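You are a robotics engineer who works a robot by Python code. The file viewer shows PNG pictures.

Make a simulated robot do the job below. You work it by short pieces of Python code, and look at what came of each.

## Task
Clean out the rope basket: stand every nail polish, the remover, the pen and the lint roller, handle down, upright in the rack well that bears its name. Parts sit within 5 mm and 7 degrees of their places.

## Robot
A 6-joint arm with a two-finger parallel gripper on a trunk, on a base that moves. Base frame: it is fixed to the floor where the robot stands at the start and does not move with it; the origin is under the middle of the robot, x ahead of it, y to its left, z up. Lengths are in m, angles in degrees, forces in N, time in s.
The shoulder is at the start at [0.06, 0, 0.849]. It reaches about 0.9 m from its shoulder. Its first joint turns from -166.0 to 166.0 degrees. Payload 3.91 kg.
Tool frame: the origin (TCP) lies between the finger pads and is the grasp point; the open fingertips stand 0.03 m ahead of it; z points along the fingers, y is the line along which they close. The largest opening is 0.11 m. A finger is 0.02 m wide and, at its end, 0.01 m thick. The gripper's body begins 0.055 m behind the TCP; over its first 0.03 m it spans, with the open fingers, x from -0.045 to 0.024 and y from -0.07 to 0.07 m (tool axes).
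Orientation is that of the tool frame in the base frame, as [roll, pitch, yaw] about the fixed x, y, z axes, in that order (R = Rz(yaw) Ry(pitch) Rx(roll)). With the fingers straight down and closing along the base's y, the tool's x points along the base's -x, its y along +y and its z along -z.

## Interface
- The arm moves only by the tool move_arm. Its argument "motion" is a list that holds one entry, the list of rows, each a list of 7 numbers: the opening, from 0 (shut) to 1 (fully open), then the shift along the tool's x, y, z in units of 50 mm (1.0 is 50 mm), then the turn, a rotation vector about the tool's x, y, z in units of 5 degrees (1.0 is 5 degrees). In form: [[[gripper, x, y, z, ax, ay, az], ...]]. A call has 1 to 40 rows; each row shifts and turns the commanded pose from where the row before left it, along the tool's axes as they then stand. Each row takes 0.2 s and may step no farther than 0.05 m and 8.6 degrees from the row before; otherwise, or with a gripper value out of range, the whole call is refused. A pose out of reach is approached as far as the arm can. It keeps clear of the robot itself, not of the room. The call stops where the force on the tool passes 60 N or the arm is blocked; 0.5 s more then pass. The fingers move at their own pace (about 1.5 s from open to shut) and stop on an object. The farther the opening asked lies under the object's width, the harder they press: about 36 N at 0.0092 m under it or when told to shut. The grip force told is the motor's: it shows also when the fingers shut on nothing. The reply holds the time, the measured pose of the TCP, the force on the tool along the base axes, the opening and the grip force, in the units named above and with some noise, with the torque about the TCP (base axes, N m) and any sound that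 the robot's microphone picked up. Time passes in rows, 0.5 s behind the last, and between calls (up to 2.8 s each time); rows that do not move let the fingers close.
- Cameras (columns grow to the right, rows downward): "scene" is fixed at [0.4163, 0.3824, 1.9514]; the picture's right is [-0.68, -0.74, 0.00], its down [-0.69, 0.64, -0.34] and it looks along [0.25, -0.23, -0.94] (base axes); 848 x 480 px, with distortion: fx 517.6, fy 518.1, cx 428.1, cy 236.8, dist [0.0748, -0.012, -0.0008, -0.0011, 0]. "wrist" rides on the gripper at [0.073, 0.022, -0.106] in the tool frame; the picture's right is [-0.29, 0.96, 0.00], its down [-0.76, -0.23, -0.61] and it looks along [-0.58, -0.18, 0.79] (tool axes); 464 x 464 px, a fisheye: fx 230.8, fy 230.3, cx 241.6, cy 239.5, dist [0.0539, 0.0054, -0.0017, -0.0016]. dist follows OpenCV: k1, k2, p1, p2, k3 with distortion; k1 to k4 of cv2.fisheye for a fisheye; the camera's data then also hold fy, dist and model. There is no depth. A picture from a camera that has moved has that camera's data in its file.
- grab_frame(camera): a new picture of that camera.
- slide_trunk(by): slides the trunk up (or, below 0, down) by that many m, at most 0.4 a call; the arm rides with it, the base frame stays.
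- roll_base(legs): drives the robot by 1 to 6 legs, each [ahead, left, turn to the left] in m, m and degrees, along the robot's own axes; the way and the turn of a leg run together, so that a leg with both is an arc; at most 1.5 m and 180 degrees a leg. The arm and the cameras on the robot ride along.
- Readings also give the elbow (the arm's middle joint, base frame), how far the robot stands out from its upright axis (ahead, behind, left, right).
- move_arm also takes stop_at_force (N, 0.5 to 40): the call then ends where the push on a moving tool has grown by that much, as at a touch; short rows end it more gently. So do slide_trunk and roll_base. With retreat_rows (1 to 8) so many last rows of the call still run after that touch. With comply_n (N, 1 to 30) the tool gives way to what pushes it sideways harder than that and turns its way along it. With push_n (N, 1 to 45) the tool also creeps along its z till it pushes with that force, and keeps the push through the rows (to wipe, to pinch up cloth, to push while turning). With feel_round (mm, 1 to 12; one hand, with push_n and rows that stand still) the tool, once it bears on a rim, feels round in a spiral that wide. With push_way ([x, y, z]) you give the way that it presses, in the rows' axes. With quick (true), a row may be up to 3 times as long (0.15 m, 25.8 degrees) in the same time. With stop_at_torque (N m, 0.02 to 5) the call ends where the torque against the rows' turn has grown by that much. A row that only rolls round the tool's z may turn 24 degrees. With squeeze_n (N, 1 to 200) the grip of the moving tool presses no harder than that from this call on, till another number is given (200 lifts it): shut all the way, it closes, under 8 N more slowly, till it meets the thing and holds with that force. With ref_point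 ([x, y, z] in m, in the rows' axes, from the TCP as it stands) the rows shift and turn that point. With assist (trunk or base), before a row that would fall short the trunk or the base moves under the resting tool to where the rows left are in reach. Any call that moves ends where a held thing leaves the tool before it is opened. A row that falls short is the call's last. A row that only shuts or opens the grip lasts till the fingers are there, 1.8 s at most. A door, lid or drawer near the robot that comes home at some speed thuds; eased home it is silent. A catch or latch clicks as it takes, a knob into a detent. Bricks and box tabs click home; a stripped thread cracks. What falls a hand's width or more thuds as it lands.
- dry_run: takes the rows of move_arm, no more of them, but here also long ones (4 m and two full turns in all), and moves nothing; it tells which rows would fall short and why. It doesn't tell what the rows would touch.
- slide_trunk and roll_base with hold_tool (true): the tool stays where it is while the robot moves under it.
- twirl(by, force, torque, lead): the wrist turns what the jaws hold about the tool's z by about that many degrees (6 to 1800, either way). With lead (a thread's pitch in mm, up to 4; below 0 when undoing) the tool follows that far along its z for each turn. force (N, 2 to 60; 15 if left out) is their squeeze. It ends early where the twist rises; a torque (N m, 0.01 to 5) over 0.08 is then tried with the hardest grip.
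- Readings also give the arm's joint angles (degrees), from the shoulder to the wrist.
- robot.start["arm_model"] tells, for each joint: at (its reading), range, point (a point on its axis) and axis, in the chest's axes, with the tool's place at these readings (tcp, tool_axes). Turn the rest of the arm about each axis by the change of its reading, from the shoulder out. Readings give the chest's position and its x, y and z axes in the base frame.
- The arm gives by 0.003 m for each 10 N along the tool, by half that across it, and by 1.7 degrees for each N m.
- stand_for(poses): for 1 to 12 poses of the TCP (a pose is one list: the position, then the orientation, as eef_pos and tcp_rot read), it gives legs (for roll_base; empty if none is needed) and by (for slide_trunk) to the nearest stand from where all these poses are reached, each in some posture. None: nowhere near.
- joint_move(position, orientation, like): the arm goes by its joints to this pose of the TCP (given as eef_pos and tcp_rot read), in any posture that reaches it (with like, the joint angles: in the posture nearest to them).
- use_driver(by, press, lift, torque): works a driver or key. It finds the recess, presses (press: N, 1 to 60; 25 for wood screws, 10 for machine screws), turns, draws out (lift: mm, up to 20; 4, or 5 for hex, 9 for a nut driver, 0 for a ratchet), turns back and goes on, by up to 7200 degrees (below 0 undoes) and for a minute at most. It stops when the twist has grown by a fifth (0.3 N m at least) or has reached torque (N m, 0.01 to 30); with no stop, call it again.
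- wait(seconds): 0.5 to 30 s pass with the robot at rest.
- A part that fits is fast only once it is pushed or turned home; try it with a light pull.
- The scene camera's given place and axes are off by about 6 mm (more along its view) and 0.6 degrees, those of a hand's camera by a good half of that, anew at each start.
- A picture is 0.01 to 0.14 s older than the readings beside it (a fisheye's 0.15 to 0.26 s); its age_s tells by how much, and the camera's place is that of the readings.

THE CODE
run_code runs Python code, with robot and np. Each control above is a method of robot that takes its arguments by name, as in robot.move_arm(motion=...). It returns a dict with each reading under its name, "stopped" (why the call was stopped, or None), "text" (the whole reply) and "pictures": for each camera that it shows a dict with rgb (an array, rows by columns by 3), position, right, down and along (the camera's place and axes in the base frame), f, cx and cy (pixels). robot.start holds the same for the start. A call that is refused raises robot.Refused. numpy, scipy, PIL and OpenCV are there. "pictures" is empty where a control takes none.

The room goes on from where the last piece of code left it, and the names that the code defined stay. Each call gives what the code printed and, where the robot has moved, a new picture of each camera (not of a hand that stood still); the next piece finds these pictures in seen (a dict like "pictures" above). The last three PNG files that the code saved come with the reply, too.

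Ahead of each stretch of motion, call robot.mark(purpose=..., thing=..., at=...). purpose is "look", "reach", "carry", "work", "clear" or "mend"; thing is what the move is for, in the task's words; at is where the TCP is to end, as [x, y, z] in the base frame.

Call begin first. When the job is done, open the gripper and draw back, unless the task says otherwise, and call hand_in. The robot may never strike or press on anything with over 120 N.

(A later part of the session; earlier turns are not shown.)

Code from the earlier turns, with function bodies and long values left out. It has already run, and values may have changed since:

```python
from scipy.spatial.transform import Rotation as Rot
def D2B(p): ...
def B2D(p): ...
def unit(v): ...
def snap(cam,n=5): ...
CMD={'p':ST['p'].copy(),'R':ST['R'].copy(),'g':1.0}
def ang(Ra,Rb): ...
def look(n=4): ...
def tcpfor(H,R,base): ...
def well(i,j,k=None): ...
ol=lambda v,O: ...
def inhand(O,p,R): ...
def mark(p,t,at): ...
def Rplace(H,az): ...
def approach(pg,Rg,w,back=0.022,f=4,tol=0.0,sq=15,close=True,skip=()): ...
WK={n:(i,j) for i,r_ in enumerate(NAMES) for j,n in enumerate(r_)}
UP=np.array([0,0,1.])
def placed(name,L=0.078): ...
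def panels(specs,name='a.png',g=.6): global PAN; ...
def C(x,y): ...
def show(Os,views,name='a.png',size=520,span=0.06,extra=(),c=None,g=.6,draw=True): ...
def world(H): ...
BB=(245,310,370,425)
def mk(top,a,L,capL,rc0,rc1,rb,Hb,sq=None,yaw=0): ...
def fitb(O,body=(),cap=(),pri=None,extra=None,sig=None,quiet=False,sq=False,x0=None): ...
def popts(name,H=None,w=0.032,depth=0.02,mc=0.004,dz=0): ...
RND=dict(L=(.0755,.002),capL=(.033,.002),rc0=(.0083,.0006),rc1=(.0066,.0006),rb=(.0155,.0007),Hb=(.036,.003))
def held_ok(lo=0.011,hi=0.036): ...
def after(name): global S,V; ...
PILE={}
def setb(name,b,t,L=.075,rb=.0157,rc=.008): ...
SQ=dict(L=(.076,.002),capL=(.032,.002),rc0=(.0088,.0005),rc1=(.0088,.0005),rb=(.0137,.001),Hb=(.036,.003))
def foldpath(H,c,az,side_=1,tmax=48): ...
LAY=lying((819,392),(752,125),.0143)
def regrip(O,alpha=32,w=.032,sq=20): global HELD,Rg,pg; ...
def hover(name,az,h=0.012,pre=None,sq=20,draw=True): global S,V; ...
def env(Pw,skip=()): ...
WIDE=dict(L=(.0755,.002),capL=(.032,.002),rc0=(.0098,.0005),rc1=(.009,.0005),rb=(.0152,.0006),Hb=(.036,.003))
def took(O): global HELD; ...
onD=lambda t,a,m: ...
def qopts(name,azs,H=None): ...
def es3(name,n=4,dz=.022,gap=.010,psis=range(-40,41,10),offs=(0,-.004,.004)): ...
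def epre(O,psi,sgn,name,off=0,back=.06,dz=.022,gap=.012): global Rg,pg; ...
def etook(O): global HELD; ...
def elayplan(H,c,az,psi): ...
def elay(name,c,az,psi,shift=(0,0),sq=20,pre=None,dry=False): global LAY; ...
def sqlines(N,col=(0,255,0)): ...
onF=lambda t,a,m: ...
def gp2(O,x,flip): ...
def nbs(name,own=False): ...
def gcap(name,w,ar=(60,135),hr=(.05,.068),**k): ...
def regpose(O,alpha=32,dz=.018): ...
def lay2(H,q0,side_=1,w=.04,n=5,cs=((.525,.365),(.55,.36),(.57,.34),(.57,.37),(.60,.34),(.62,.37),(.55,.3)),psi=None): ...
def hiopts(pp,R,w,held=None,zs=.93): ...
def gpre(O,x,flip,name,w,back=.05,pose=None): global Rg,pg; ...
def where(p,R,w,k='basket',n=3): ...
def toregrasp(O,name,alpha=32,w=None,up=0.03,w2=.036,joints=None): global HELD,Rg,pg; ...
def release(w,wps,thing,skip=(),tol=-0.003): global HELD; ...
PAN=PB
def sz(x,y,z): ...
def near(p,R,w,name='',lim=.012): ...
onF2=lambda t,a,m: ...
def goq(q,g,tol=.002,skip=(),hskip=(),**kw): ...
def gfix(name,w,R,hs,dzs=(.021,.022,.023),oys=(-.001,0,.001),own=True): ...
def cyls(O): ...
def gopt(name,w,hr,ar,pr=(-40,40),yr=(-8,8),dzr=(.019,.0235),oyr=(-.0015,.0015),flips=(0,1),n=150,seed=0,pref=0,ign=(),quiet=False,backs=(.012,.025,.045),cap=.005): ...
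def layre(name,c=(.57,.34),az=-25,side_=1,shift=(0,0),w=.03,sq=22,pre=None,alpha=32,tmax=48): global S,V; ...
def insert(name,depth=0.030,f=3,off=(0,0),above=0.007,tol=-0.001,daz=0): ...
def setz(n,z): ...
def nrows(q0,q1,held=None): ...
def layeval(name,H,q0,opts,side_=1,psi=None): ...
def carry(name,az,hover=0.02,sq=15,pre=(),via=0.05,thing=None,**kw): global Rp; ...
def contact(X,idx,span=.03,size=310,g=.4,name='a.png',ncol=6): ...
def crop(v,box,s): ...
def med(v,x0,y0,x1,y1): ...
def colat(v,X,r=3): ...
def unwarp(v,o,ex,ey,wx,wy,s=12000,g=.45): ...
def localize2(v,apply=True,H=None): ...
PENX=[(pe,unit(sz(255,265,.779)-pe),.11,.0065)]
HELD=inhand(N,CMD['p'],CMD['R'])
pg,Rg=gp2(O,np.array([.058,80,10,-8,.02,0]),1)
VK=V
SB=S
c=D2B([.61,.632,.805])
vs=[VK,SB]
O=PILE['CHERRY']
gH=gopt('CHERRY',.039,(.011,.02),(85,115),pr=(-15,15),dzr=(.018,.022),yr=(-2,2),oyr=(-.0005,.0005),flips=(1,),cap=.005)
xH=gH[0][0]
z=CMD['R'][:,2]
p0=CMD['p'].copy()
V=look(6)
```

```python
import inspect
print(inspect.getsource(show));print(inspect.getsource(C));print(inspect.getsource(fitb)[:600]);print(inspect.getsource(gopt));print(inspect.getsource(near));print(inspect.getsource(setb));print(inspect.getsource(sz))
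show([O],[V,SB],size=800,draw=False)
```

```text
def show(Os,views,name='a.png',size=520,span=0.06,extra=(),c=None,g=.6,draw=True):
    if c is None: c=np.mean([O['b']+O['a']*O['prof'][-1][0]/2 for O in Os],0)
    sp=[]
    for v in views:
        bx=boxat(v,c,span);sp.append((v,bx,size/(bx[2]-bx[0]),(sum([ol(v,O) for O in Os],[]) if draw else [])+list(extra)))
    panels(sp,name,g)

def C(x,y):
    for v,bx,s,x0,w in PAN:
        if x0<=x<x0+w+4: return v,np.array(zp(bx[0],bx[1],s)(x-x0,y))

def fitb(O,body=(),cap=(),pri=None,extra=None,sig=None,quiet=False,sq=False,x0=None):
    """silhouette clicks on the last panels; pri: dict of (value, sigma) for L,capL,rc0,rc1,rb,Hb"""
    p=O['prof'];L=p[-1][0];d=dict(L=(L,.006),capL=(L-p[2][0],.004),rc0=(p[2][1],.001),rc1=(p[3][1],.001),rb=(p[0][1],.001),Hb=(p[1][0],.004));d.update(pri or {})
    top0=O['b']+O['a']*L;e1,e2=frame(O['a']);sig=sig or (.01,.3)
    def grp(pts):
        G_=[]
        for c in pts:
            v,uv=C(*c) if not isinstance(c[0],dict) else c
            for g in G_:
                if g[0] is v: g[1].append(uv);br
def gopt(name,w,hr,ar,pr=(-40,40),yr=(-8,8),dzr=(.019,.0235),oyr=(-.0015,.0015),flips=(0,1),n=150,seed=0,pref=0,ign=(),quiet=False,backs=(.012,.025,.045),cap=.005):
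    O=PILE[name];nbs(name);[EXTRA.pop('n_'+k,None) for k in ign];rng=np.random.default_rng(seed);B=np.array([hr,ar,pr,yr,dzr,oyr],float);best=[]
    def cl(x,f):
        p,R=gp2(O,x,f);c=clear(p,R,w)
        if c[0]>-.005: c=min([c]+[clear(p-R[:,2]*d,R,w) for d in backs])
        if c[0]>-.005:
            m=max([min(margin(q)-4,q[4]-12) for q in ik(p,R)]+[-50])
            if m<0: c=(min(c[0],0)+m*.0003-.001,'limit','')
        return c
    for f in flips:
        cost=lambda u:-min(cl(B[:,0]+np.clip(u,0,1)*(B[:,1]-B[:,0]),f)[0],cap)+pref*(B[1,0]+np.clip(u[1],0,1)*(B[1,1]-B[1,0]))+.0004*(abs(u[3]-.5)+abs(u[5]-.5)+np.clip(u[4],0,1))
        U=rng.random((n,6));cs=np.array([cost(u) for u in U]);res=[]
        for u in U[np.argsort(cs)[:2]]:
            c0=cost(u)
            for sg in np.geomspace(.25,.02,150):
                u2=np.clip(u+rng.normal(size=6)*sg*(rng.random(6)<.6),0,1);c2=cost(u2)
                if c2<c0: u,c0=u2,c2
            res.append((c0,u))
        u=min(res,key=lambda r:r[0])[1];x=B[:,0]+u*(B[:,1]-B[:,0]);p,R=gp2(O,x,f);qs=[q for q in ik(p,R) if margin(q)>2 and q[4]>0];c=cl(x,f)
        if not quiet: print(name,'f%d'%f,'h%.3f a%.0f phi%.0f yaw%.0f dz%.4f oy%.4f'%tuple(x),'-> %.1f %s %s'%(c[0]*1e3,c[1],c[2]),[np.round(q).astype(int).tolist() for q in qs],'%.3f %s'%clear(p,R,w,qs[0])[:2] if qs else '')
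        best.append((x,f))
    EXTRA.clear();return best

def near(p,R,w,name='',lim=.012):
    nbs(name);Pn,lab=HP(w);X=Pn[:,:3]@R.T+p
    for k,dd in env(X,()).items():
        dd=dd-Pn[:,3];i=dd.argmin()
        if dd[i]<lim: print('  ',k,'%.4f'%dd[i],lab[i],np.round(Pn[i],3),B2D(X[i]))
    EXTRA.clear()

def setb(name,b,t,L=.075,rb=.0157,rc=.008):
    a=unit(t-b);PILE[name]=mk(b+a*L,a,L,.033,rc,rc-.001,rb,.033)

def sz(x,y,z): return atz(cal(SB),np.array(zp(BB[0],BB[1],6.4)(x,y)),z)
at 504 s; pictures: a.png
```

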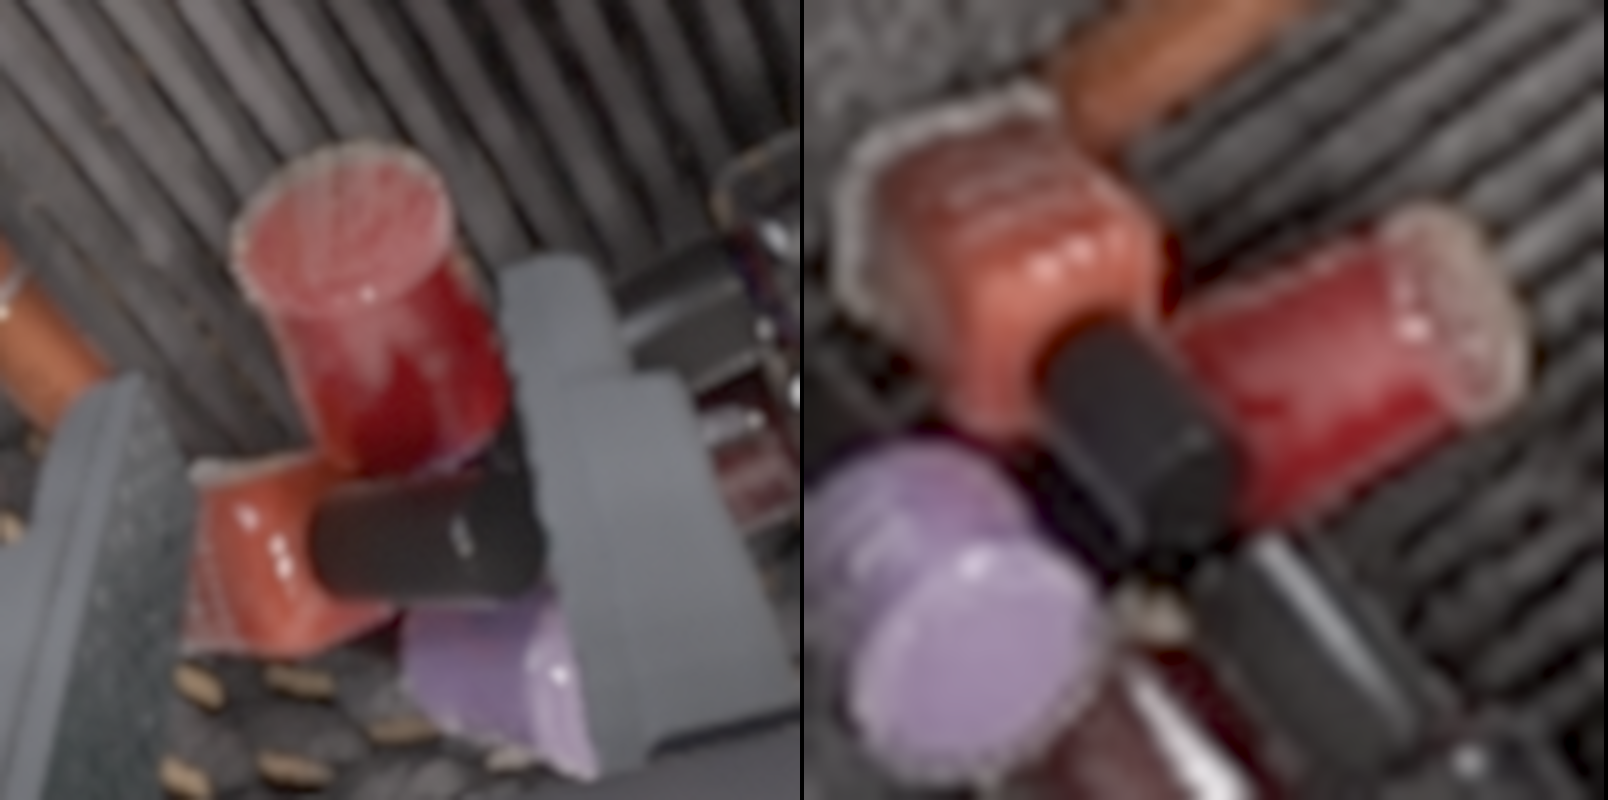

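```python
O0=dict(O);O0.pop('sq',None)
O1=fitb(O0,body=[(232,250),(270,175),(320,148),(375,140),(430,165),(455,215),(272,360),(308,440),(497,325),(1420,203),(1490,240),(1528,330),(1510,405),(1200,305),(1300,255),(1280,518),(1400,455)],pri=RND,sig=(.02,.4))
show([O1],[V,SB],size=800)
```

```text
top [0.6118 0.655  0.7777] base [0.5966 0.5828 0.7953] +- [0.6 1.2 1.9] az/el [ 78. -13.] {'L': np.float64(75.8), 'capL': np.float64(33.0), 'rc0': np.float64(8.3), 'rc1': np.float64(6.6), 'rb': np.float64(15.2), 'Hb': np.float64(36.5)} res [-2.2 -0.2  0.3  0.7 -0.3 -0.3 -0.5  0.6  2.4  0.2  0.1  0.1 -1.1  0.4  0.8 -0.1 -1.4]
at 504 s; pictures: a.png
```

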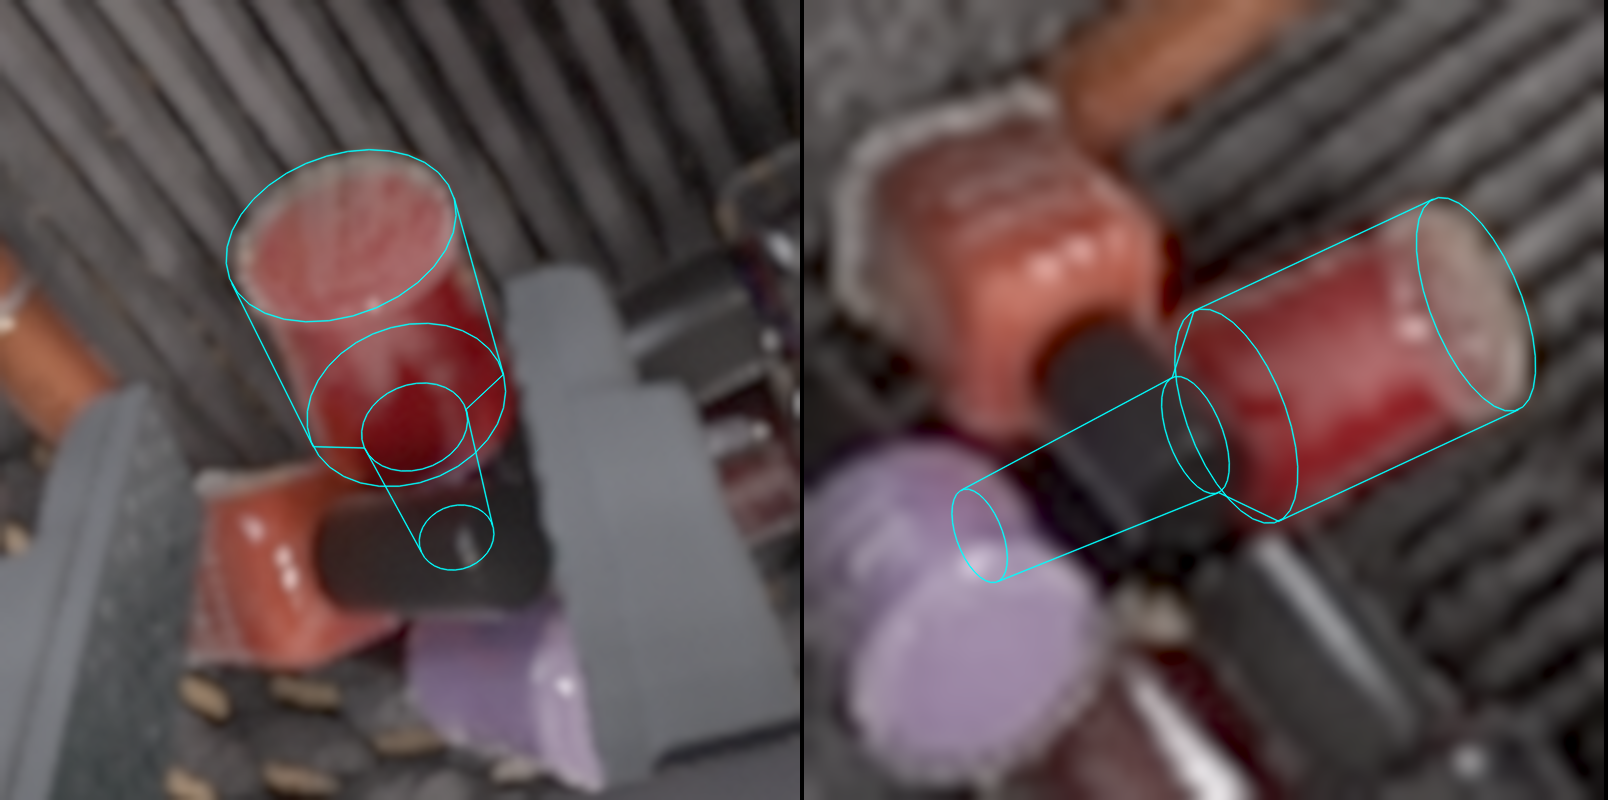

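```python
O=PILE['CHERRY']=O1
print(xH,B2D(pg),B2D(CMD['p']))
for x in ([.011,102,-3,0,.018,0],[.012,105,-3,0,.02,0],[.013,105,-3,0,.02,0],[.012,108,-3,0,.019,0]):
    p,R=gp2(O,x,1);print(x,B2D(p),ang(R,CMD['R']),np.round(R[:,2],2));near(p,R,.041,'CHERRY')
```

```text
[  0.011  101.8333  -3.2664   0.0037   0.018   -0.    ] [0.5982 0.5917 0.8084] [0.596  0.5877 0.8485]
[0.011, 102, -3, 0, 0.018, 0] [0.598  0.5938 0.8107] 8.43816171922805 [ 0.04 -0.04 -1.  ]
   basket 0.0049 body [-0.037 -0.047 -0.063  0.008] [0.6484 0.6231 0.8751]
   n_CORAL 0.0104 finger [-0.005  0.026  0.001  0.006] [0.5735 0.6037 0.8082]
   n_TOP COAT 0.0086 finger [-0.005  0.025  0.025  0.005] [0.5756 0.6027 0.7843]
[0.012, 105, -3, 0, 0.02, 0] [0.5979 0.5938 0.8125] 5.529151197786828 [ 0.06  0.01 -1.  ]
   basket 0.0058 body [-0.037 -0.047 -0.063  0.008] [0.6476 0.6199 0.8788]
   n_CORAL 0.0105 finger [-0.005  0.026  0.001  0.006] [0.5734 0.6038 0.8103]
   n_TOP COAT 0.0074 finger [-0.005  0.025  0.025  0.005] [0.5757 0.604  0.7864]
[0.013, 105, -3, 0, 0.02, 0] [0.5981 0.5948 0.8122] 5.529151197786828 [ 0.06  0.01 -1.  ]
   basket 0.0056 body [-0.037 -0.047 -0.063  0.008] [0.6478 0.6208 0.8786]
   n_CORAL 0.0097 finger [-0.005  0.026  0.001  0.006] [0.5736 0.6047 0.81  ]
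   n_TOP COAT 0.0064 finger [-0.005  0.025  0.025  0.005] [0.5759 0.605  0.7861]
[0.012, 108, -3, 0, 0.019, 0] [0.5977 0.5929 0.8114] 2.8176556054036643 [ 0.07  0.06 -1.  ]
   basket 0.0067 body [-0.037 -0.047 -0.063  0.008] [0.6467 0.6156 0.8795]
   n_CORAL 0.0112 finger [-0.005  0.026  0.001  0.006] [0.5733 0.6029 0.8095]
   n_TOP COAT 0.0070 finger [-0.005  0.025  0.025  0.005] [0.5758 0.6043 0.7856]
at 504 s; pictures: none, as the robot has not moved
```

```python
pg,Rg=gp2(O,[.012,106,-3,0,.019,0],1);mark('reach','CHERRY nail polish',pg)
r=approach(pg,Rg,.04,sq=22);print(took(O));V=look(4);S=snap('scene',4);show([world(HELD)],[V,S],size=700)
```

```text
rows 8 clear 0.0061 basket body row 8 jmargin 48
t506 D[0.5993 0.5935 0.8113] err[ 1.5 -0.2 -0.1] w0.0408 gf0 F[0.0, -0.7, -0.4] T[0.01, 0.0, 0.0] q[-55  70  58  -3  49 -14]
  left to go -0.0001
t507 D[0.598  0.5927 0.8114] err[-0.5 -0.7  0. ] w0.0288 gf16 F[-1.1, -1.1, -0.7] T[0.0, 0.03, 0.03] q[-55  70  58  -3  50 -14] mean force: [-0.43, -0.11, 0.07]
True
at 507 s; pictures: scene, wrist, a.png
```

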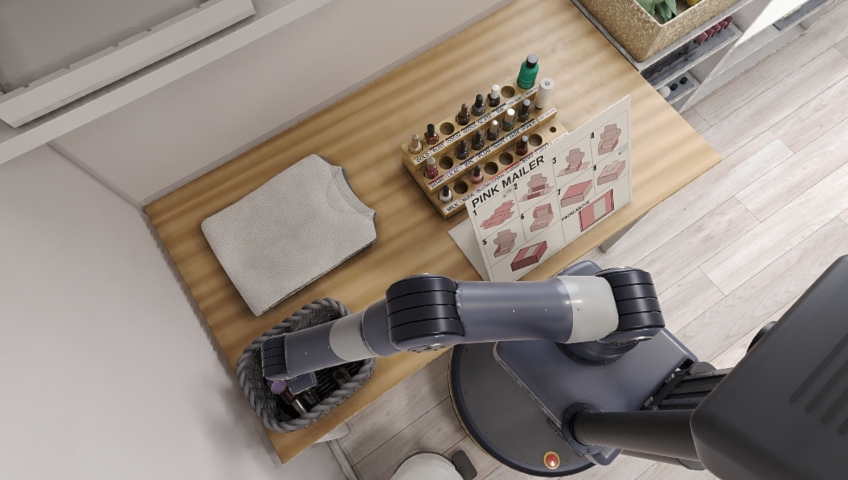

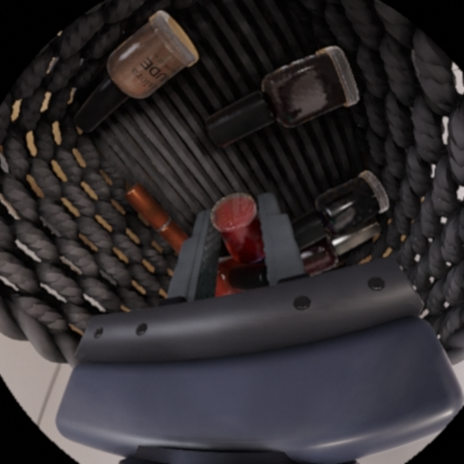

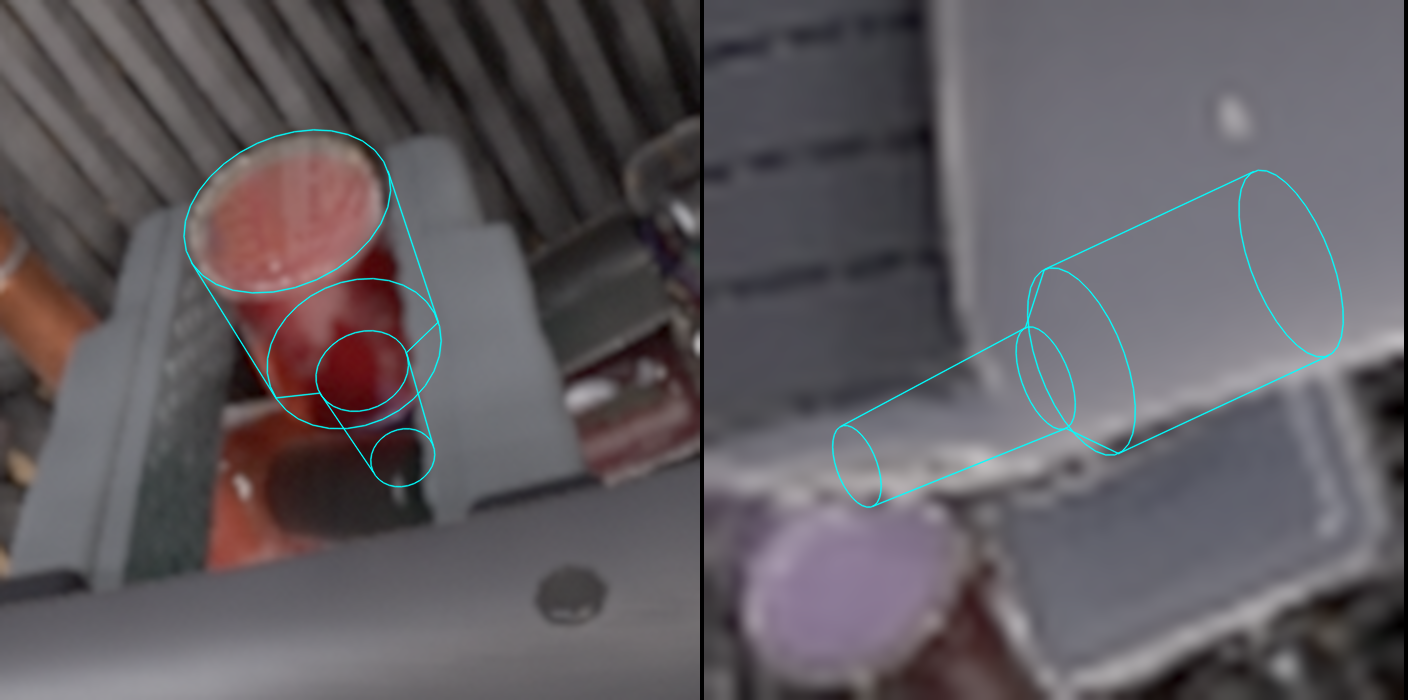

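```python
PILE.pop('CHERRY');p0=CMD['p'].copy()
for d in ([-.003,-.015,.004],[-.006,-.03,.012],[-.008,-.04,.03],[-.008,-.042,.07],[-.008,-.042,.13]):
    p=p0+D2B(d);print(d);near(p,CMD['R'],.03,'',lim=.01)
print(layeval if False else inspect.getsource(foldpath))
```

```text
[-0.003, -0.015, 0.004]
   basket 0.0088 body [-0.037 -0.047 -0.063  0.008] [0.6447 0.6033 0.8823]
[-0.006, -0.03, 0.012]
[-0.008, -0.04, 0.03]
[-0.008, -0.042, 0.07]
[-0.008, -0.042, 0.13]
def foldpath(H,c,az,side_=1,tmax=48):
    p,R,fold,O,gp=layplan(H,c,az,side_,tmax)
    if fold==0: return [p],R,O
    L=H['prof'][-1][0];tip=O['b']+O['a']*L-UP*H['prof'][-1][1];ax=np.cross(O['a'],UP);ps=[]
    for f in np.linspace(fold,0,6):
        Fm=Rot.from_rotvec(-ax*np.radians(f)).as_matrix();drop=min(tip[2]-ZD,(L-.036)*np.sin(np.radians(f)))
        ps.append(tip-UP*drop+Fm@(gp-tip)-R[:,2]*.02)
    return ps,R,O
at 507 s; pictures: none, as the robot has not moved
```

```python
pre=[dict(p=p0+D2B([-.003,-.015,.004]),v=.008),dict(p=p0+D2B([-.006,-.032,.012]),v=.010),dict(p=p0+D2B([-.008,-.042,.035]),v=.018),dict(p=p0+D2B([-.008,-.044,.14]),v=.035,b=.8)]
r=layre('CHERRY nail polish',pre=pre,w=.04)
```

```text
rows 26 clear 0.0058 basket body row 1 jmargin 42
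t512 D[0.5261 0.3602 0.8132] err[ 1.4 -1.2  0.4] w0.0288 gf20 F[0.0, 0.0, 0.1] T[0.0, 0.03, 0.02] q[-56  52 109 -41  24 128]
  rows 7 clear -0.0011 desk finger row 7 jmargin 39
t514 D[0.5244 0.3615 0.7957] err[ -0.6   0.7 -17.3] w0.0288 gf20 F[0.9, 0.6, -0.7] T[0.02, 0.01, -0.02] q[-57  55 108 -44  23 132] STOP: stopped in row 6: the force on the tool changed by as much as was asked; the commanded pose now lies on the row's line, as far along as the tool got
  above plan by 0.0009
  rows 18 clear 0.0246 lying finger row 18
t518 D[0.6091 0.3227 0.8235] err[1.3 0.2 1.8] w0.0363 gf0 F[-0.3, -0.2, 0.4] T[-0.03, 0.0, -0.03] q[-14  71  79  39  80  22]
at 518 s; pictures: scene, wrist, a.png
```

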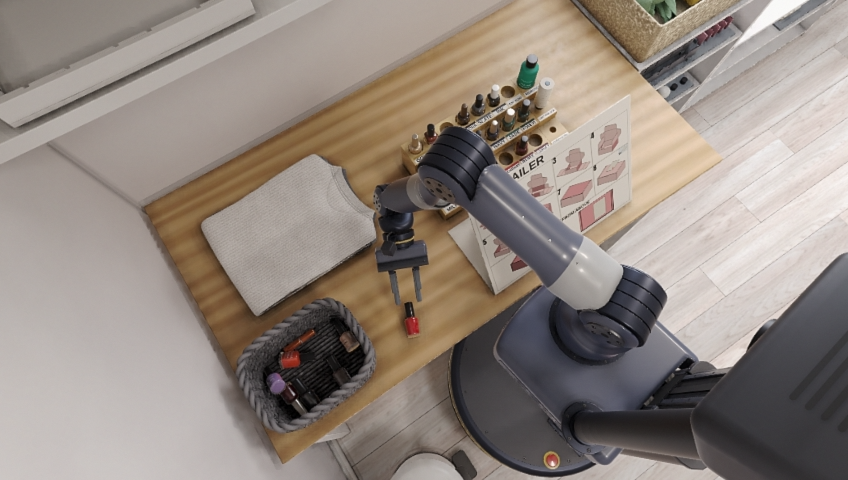

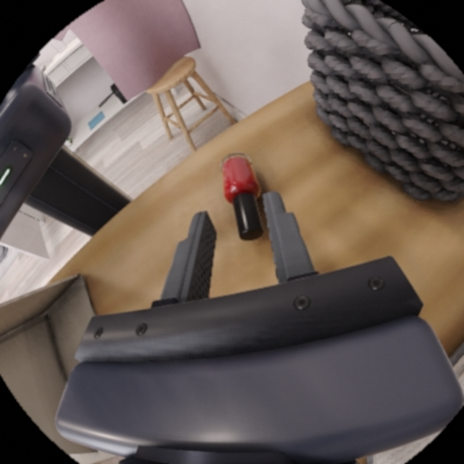

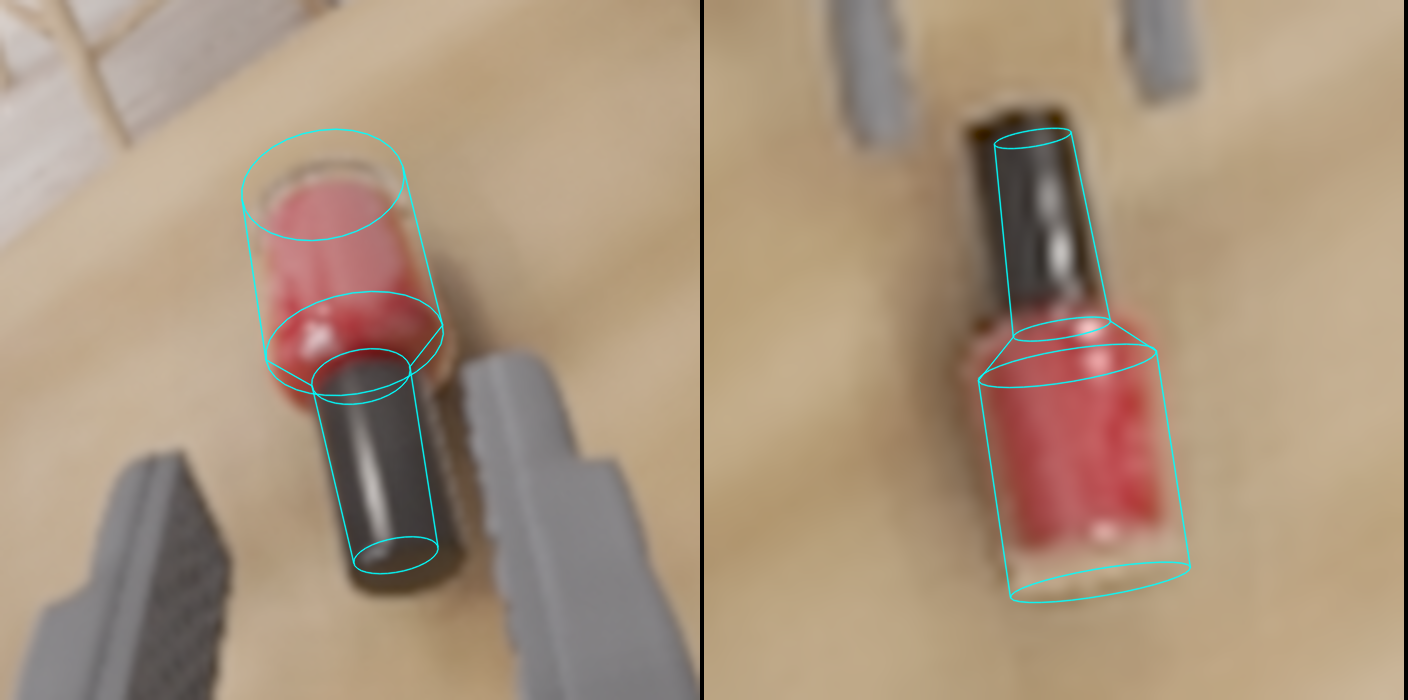

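```python
O=fitb(LAY,body=[(256,240),(264,340),(272,385),(412,220),(452,340),(330,162),(290,172),(385,178),(958,365),(1155,325),(1010,560),(1180,540),(1100,590)],cap=[(320,450),(343,555),(436,420),(464,540),(400,597),(360,588),(450,582),(965,135),(985,270),(1068,120),(1095,270),(1015,110)],pri=WIDE,extra=onD)
show([O],[V,S],size=700,span=.06)
```

```text
top [0.5914 0.3323 0.7761] base [0.5227 0.3612 0.7751] +- [0.6 0.5 0.9] az/el [-23.   1.] {'L': np.float64(74.5), 'capL': np.float64(32.0), 'rc0': np.float64(9.8), 'rc1': np.float64(9.0), 'rb': np.float64(15.1), 'Hb': np.float64(36.8)} res [-2.6  0.6  0.8 -0.2  0.9 -0.9 -0.6 -1.8  3.2  1.5 -0.   0.2  5.2  0.6  1.3 -0.2 -0.4 -0.1 -0.5  0.1  0.3  0.7 -0.7 -2.   0.1]
at 518 s; pictures: a.png
```

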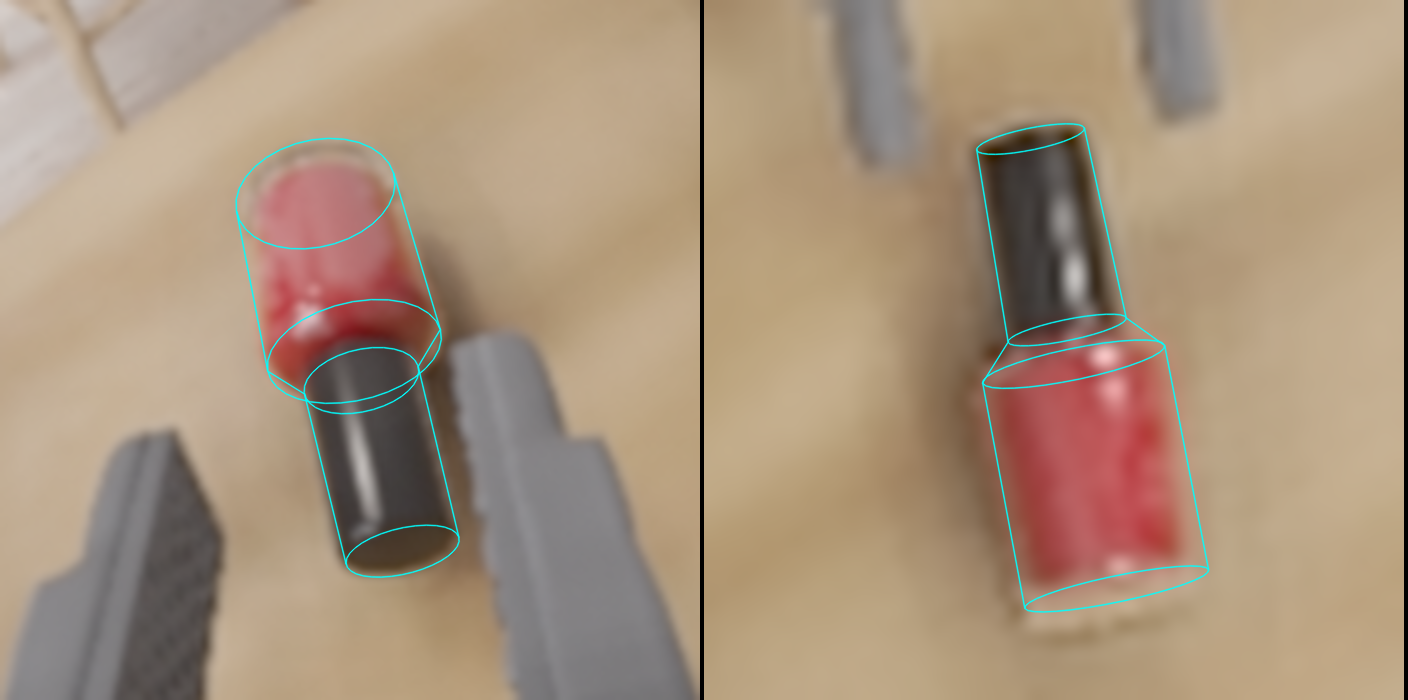

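```python
top=O['b']+O['a']*O['L'];O=mk(top,O['a'],.0765,.032,.0098,.009,.0152,.038)
r=regrip(O); print(held_ok()); popts('CHERRY',w=.026); qopts('CHERRY',range(-180,180,20))
```

```text
rows 6 clear 0.0038 desk finger row 6 jmargin 35
t521 D[0.5888 0.3343 0.7886] err[0.2 0.8 0.5] w0.0319 gf0 F[-0.3, 0.9, 0.2] T[0.02, 0.02, 0.02] q[-17  75  79  40  77  20]
t522 D[0.5896 0.3322 0.7891] err[ 0.7 -1.6  0.8] w0.0183 gf17 F[0.0, 0.9, 2.0] T[0.03, 0.1, -0.01] q[-17  75  79  40  77  20] mean force: [0.14, -0.01, 0.95]
True
CHERRY -130:5(rack-finger)/v18 -120:4(rack-finger)/v11 -80:4(rack-finger)/v-3 -70:5(card-arm)/v-12 80:4(rack-finger)/v54
-180 [ 22.  67.  62.  -7.  82. 169.] m3 -0.0063 INK cam 0.0149 RUBY finger
-160 [ 18.  65.  66. -16.  77. 157.] m15 -0.0095 MOCHA cam 0.0180 RUBY finger
-140 [ 15.  63.  73. -24.  70. 147.] m25 -0.0060 MOCHA cam 0.0201 RUBY finger
-120 [ 12.  59.  81. -33.  60. 138.] m34 0.0034 rack finger 0.0232 NAVY finger
-100 [ 10.  56.  90. -44.  49. 132.] m40 0.0025 rack finger 0.0275 NAVY finger
-80 [ 11.  53.  98. -59.  37. 129.] m43 0.0035 rack finger 0.0251 card body
-60 [ 13.  51. 106. -82.  26. 132.] m40 -0.0125 card wrist -0.0070 card wrist
-40 [  18.   49.  111. -119.   18.  147.] m25 -0.0443 card wrist -0.0232 card cam
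-20 [ 25.  49. 113.   7. -14.  -4.] m39 -0.0601 card cam -0.0485 card cam
0 [  32.   49.  112.  130.   16. -152.] m20 -0.0541 card cam -0.0340 card cam
20 [  38.   50.  107.   89.   24. -134.] m38 -0.0544 card cam -0.0343 card cam
40 [  41.   52.  100.   64.   34. -129.] m43 -0.0593 card cam -0.0492 card cam
60 [  41.   55.   92.   47.   46. -131.] m41 -0.0274 card cam -0.0219 card cam
80 [  40.   59.   83.   36.   57. -137.] m35 0.0035 rack finger 0.0209 card cam
100 [  38.   62.   75.   26.   67. -145.] m27 0.0025 rack finger 0.0274 NAVY finger
120 [  34.   65.   68.   18.   76. -155.] m17 -0.0212 roller cam 0.0077 roller cam
140 [  31.   67.   63.    9.   81. -166.] m6 0.0002 RUBY finger 0.0177 RUBY finger
160 no ik
at 522 s; pictures: scene, wrist
```

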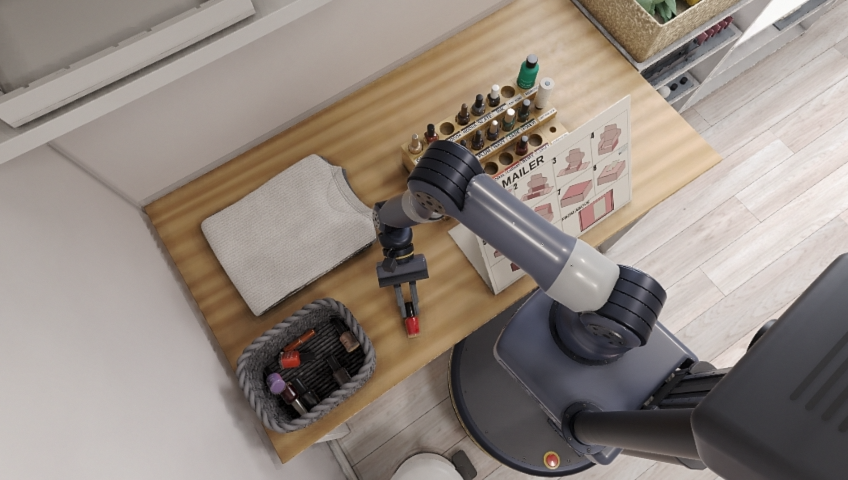

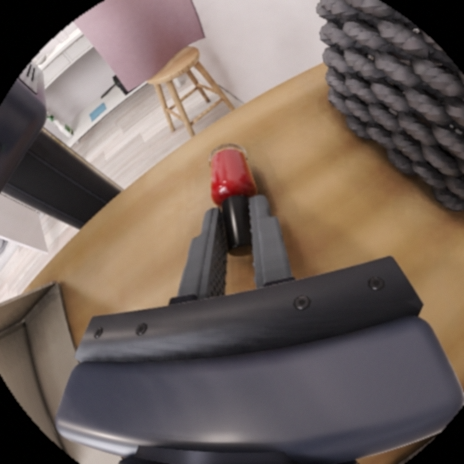

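```python
qopts('CHERRY',range(-135,-104,5))
for az in (-125,-120,-115):
    R=Rplace(HELD,az);p=tcpfor(HELD,R,well(*WK['CHERRY'])-[0,0,.02]);print(az);near(p,R,.024,'',lim=.015)
```

```text
-135 [ 14.  62.  75. -26.  67. 145.] m27 0.0055 rack finger 0.0210 RUBY finger
-130 [ 13.  61.  77. -29.  65. 143.] m29 0.0047 rack finger 0.0220 RUBY finger
-125 [ 12.  60.  79. -31.  62. 140.] m32 0.0040 rack finger 0.0228 NAVY finger
-120 [ 12.  59.  81. -33.  60. 138.] m34 0.0034 rack finger 0.0232 NAVY finger
-115 [ 11.  58.  83. -36.  57. 137.] m35 0.0030 rack finger 0.0239 NAVY finger
-110 [ 11.  58.  85. -38.  54. 135.] m37 0.0027 rack finger 0.0249 NAVY finger
-105 [ 11.  57.  88. -41.  51. 133.] m39 0.0025 rack finger 0.0261 NAVY finger
-125
   rack 0.0055 finger [0.005 0.017 0.025 0.005] [ 0.7694 -0.0753  0.8248]
   IRIS 0.0147 cam [ 0.08   0.024 -0.115  0.022] [0.8541 0.0335 0.904 ]
   RUBY 0.0142 finger [-0.005  0.017  0.025  0.005] [ 0.7645 -0.0822  0.8301]
   RUST 0.0116 cam [ 0.08   0.024 -0.115  0.022] [0.8541 0.0335 0.904 ]
   NAVY 0.0146 body [ 0.016  0.047 -0.063  0.008] [ 0.826  -0.0467  0.8937]
   PLUM 0.0109 body [ 0.016  0.031 -0.063  0.008] [ 0.8132 -0.0377  0.8937]
-120
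   rack 0.0050 finger [0.005 0.017 0.025 0.005] [ 0.7699 -0.0738  0.8248]
   IRIS 0.0113 cam [ 0.08   0.024 -0.115  0.022] [0.8448 0.0419 0.904 ]
   RUST 0.0124 cam [ 0.08   0.024 -0.115  0.022] [0.8448 0.0419 0.904 ]
   PLUM 0.0104 body [ 0.016  0.031 -0.063  0.008] [ 0.8103 -0.0326  0.8937]
-115
   rack 0.0046 finger [0.005 0.017 0.025 0.005] [ 0.7703 -0.0724  0.8248]
   IRIS 0.0103 cam [ 0.08   0.024 -0.115  0.022] [0.8349 0.0494 0.904 ]
   PLUM 0.0104 body [ 0.016  0.031 -0.063  0.008] [ 0.8069 -0.0278  0.8937]
at 522 s; pictures: none, as the robot has not moved
```

```python
r=hover('CHERRY',-123)
```

```text
rows 23 clear 0.0103 rack held row 22 jmargin 26
t527 D[ 0.7585 -0.0571  0.8804] err[-1.6  1.  -0.3] w0.0184 gf21 F[-0.4, 1.1, -0.4] T[0.01, 0.01, -0.02] q[ 12  56  81 -31  64 138]
  localize: only 0 wells
at 527 s; pictures: scene, wrist, a.png
```

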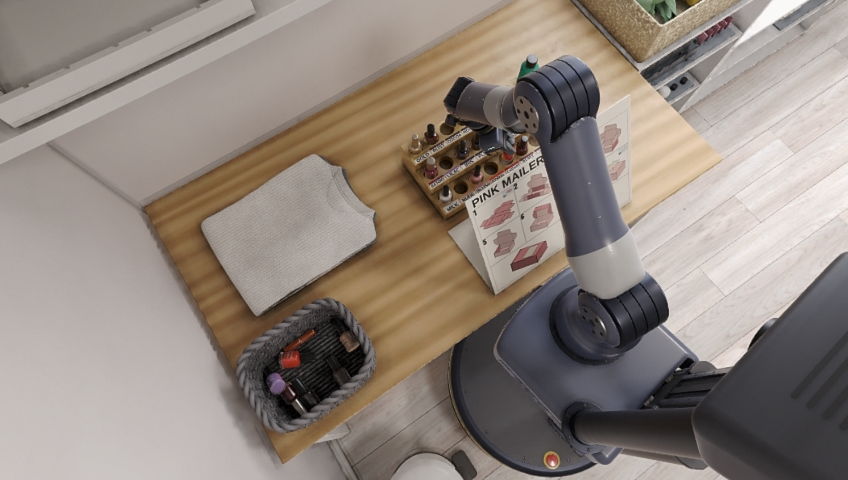

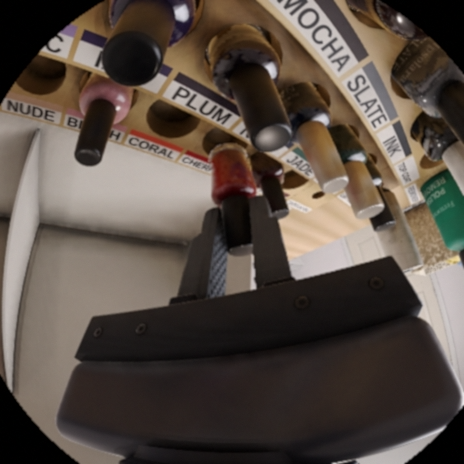

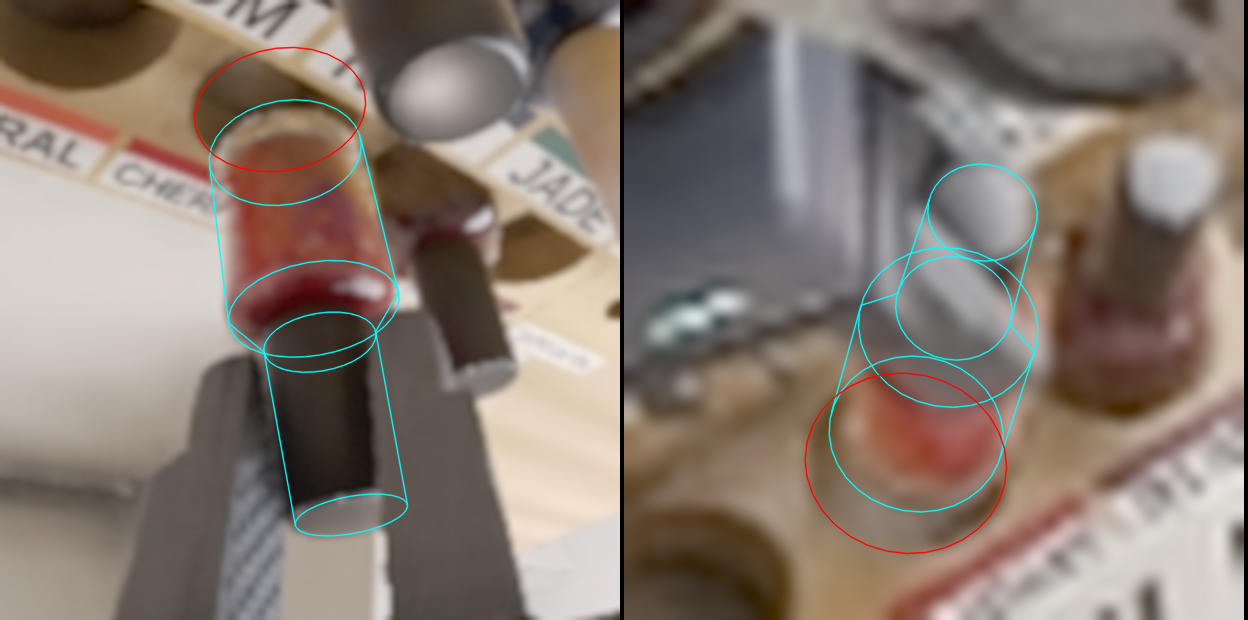

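```python
d=insert('CHERRY',tol=-.004,depth=.027);after('CHERRY');SB=S;PB=[PAN[0]]
```

```text
rows 10 clear 0.0037 PLUM body row 10 jmargin 32
t530 D[ 0.7586 -0.0582  0.85  ] err[ -1.1  -0.4 -30.6] w0.0184 gf21 F[0.6, 0.4, 0.1] T[0.01, -0.01, -0.01] q[ 12  59  80 -32  61 140] STOP: stopped in row 9: the force on the tool changed by as much as was asked; the commanded pose now lies on the row's line, as far along as the tool got
  base rel. well [-0.0014 -0.0005 -0.0187]
at 530 s; pictures: scene, wrist, a.png
```

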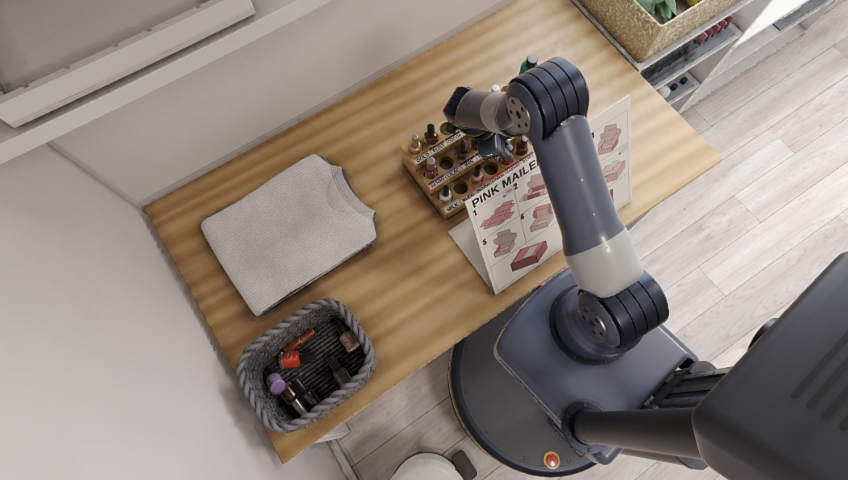

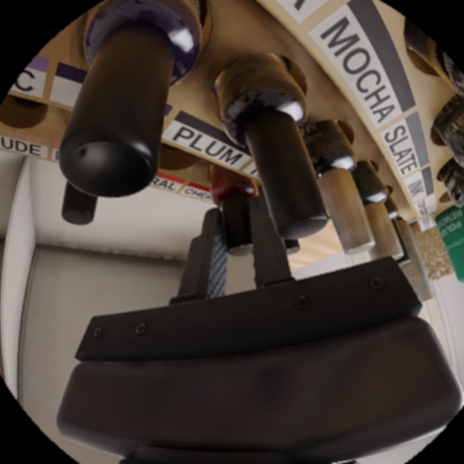

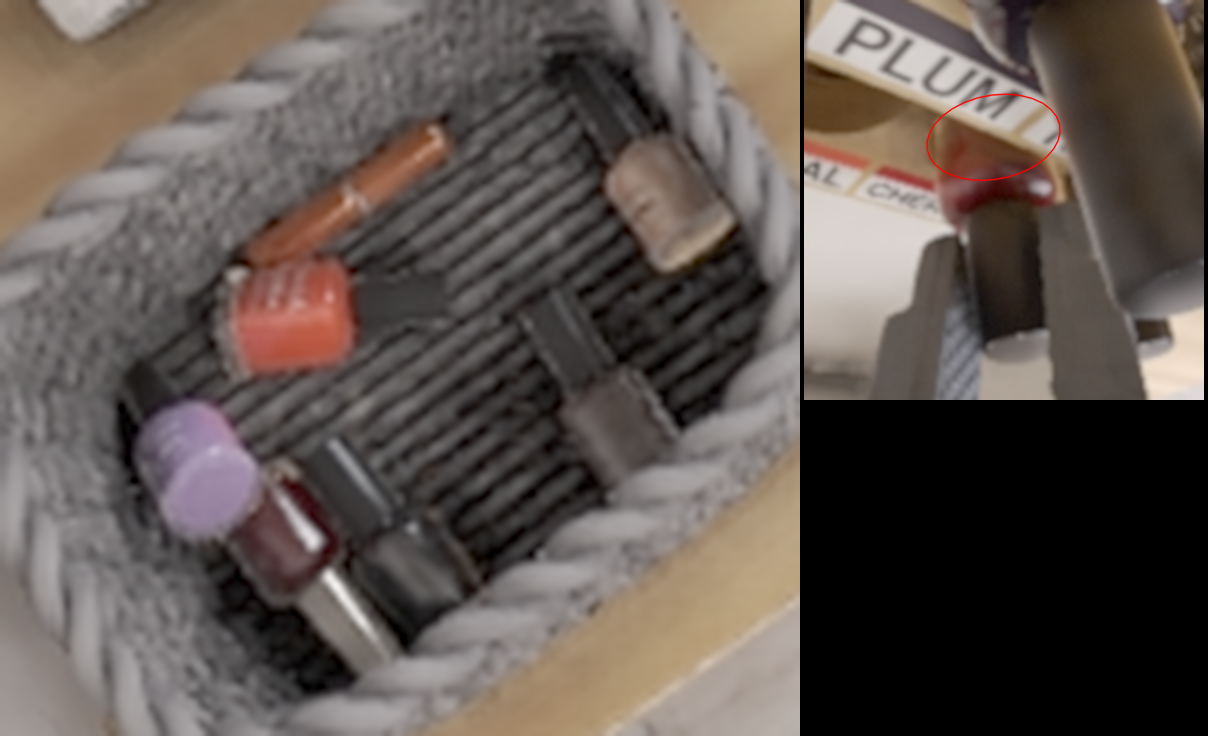

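```python
print(PENX)
b=sz(225,320,.7855);t=sz(450,295,.7855);print(B2D(b),B2D(t),np.linalg.norm(t-b))
for k,X in PILE.items(): print(k,B2D(X['b']),B2D(X['b']+X['a']*X['prof'][-1][0]),'sq' in X)
```

```text
[(array([0.7277, 0.4432, 0.779 ]), array([0.1203, 0.9927, 0.    ]), 0.11, 0.0065)]
[0.6428 0.6329 0.7855] [0.6066 0.5662 0.7855] 0.07590816114758878
NUDE [0.5701 0.4872 0.7865] [0.6465 0.49   0.7865] True
LILAC [0.5851 0.6528 0.8238] [0.6425 0.6659 0.7777] True
GARNET [0.5877 0.6521 0.7865] [0.5122 0.643  0.7865] True
CORAL [0.6543 0.6354 0.7898] [0.5848 0.6231 0.8116] True
COCOA [0.5107 0.541  0.7855] [0.5852 0.5415 0.7855] True
TOP COAT [0.5126 0.6161 0.7855] [0.5863 0.6266 0.7855] True
at 530 s; pictures: none, as the robot has not moved
```

```python
a=unit(t-b);X=mk(t,a,.0755,.032,.0088,.0088,.0137,.036);X['sq']=UP.copy();PILE['CORAL']=X
print({k:X.get('sq') for k,X in PILE.items()})
ls=sum([ol(SB,X) for X in PILE.values()],[])
panels([(SB,BB,9,ls)])
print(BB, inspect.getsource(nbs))
```

```text
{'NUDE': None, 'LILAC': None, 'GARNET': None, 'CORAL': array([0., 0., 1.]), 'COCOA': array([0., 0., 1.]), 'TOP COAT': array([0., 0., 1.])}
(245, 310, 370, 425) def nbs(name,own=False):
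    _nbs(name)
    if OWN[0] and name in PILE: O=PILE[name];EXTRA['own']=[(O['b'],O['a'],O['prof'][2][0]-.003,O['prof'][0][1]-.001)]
at 530 s; pictures: a.png
```

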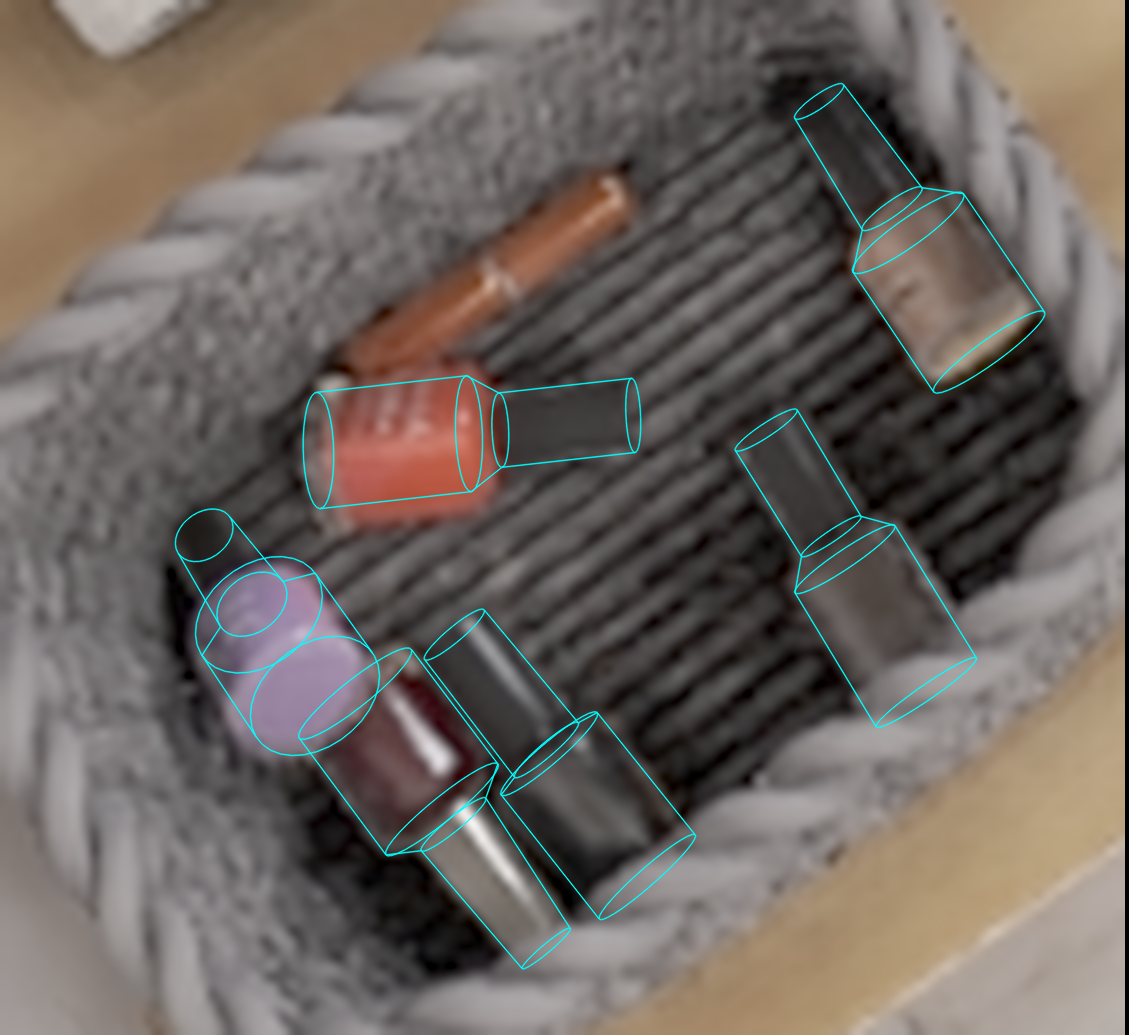

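```python
b=sz(228,322,.789);t=sz(450,295,.789);a=unit(t-b);X=mk(t,a,.0755,.032,.0088,.0088,.0137,.036);X['sq']=Rot.from_rotvec(a*np.radians(35)).apply(UP);PILE['CORAL']=X
print(B2D(b),B2D(t))
for ar in ((35,45),(45,52),(52,60),(60,75)):
    print(ar);gcap('CORAL',.028,ar=ar,hr=(.05,.068),dzr=(.014,.022),pr=(-45,45),yr=(-10,10))
```

```text
[0.6408 0.6318 0.789 ] [0.6058 0.5658 0.789 ]
(35, 45)
CORAL f0 h0.065 a45 phi11 yaw-9 dz0.0180 oy0.0004 -> -16.5 basket cam [[-56, 66, 91, -157, 24, 144]] -0.016 basket
CORAL f1 h0.050 a45 phi9 yaw-6 dz0.0140 oy-0.0001 -> -8.1 basket flange [[-55, 67, 87, -160, 21, -31]] -0.008 basket
(45, 52)
CORAL f0 h0.067 a47 phi12 yaw-2 dz0.0220 oy-0.0013 -> -14.1 basket cam [[-57, 65, 91, -149, 22, 142]] -0.014 basket
CORAL f1 h0.050 a50 phi6 yaw-1 dz0.0152 oy0.0004 -> -5.1 basket body [[-55, 66, 85, -153, 12, -31]] -0.005 basket
(52, 60)
CORAL f0 h0.068 a55 phi-13 yaw-10 dz0.0203 oy-0.0015 -> -14.9 basket body [[-46, 64, 86, 105, 16, -114]] -0.015 basket
CORAL f1 h0.050 a60 phi7 yaw-4 dz0.0140 oy0.0007 -> -1.9 limit  [[-55, 65, 79, -53, 9, -133]] 0.002 own
(60, 75)
CORAL f0 h0.053 a75 phi8 yaw-7 dz0.0220 oy-0.0006 -> 2.7 basket cam [[-56, 66, 69, -16, 31, 7]] 0.003 basket
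CORAL f1 h0.057 a75 phi8 yaw0 dz0.0140 oy-0.0000 -> 7.0 own finger [[-56, 66, 70, -17, 30, -166]] 0.007 own
at 530 s; pictures: none, as the robot has not moved
```

```python
X=PILE['CORAL']
for f in (1,0):
  for al in (58,64):
    for h,dz in ((.056,.018),(.064,.022)):
        p,R=gp2(X,[h,al,7,0,dz,0],f);H=inhand(X,p,R);print(f,al,h,dz,end=' ');popts('CORAL',H,w=.024,mc=.002)
```

```text
1 58 0.056 0.018 CORAL none
1 58 0.064 0.022 CORAL none
1 64 0.056 0.018 CORAL none
1 64 0.064 0.022 CORAL none
0 58 0.056 0.018 CORAL none
0 58 0.064 0.022 CORAL none
0 64 0.056 0.018 CORAL none
0 64 0.064 0.022 CORAL none
at 530 s; pictures: none, as the robot has not moved
```

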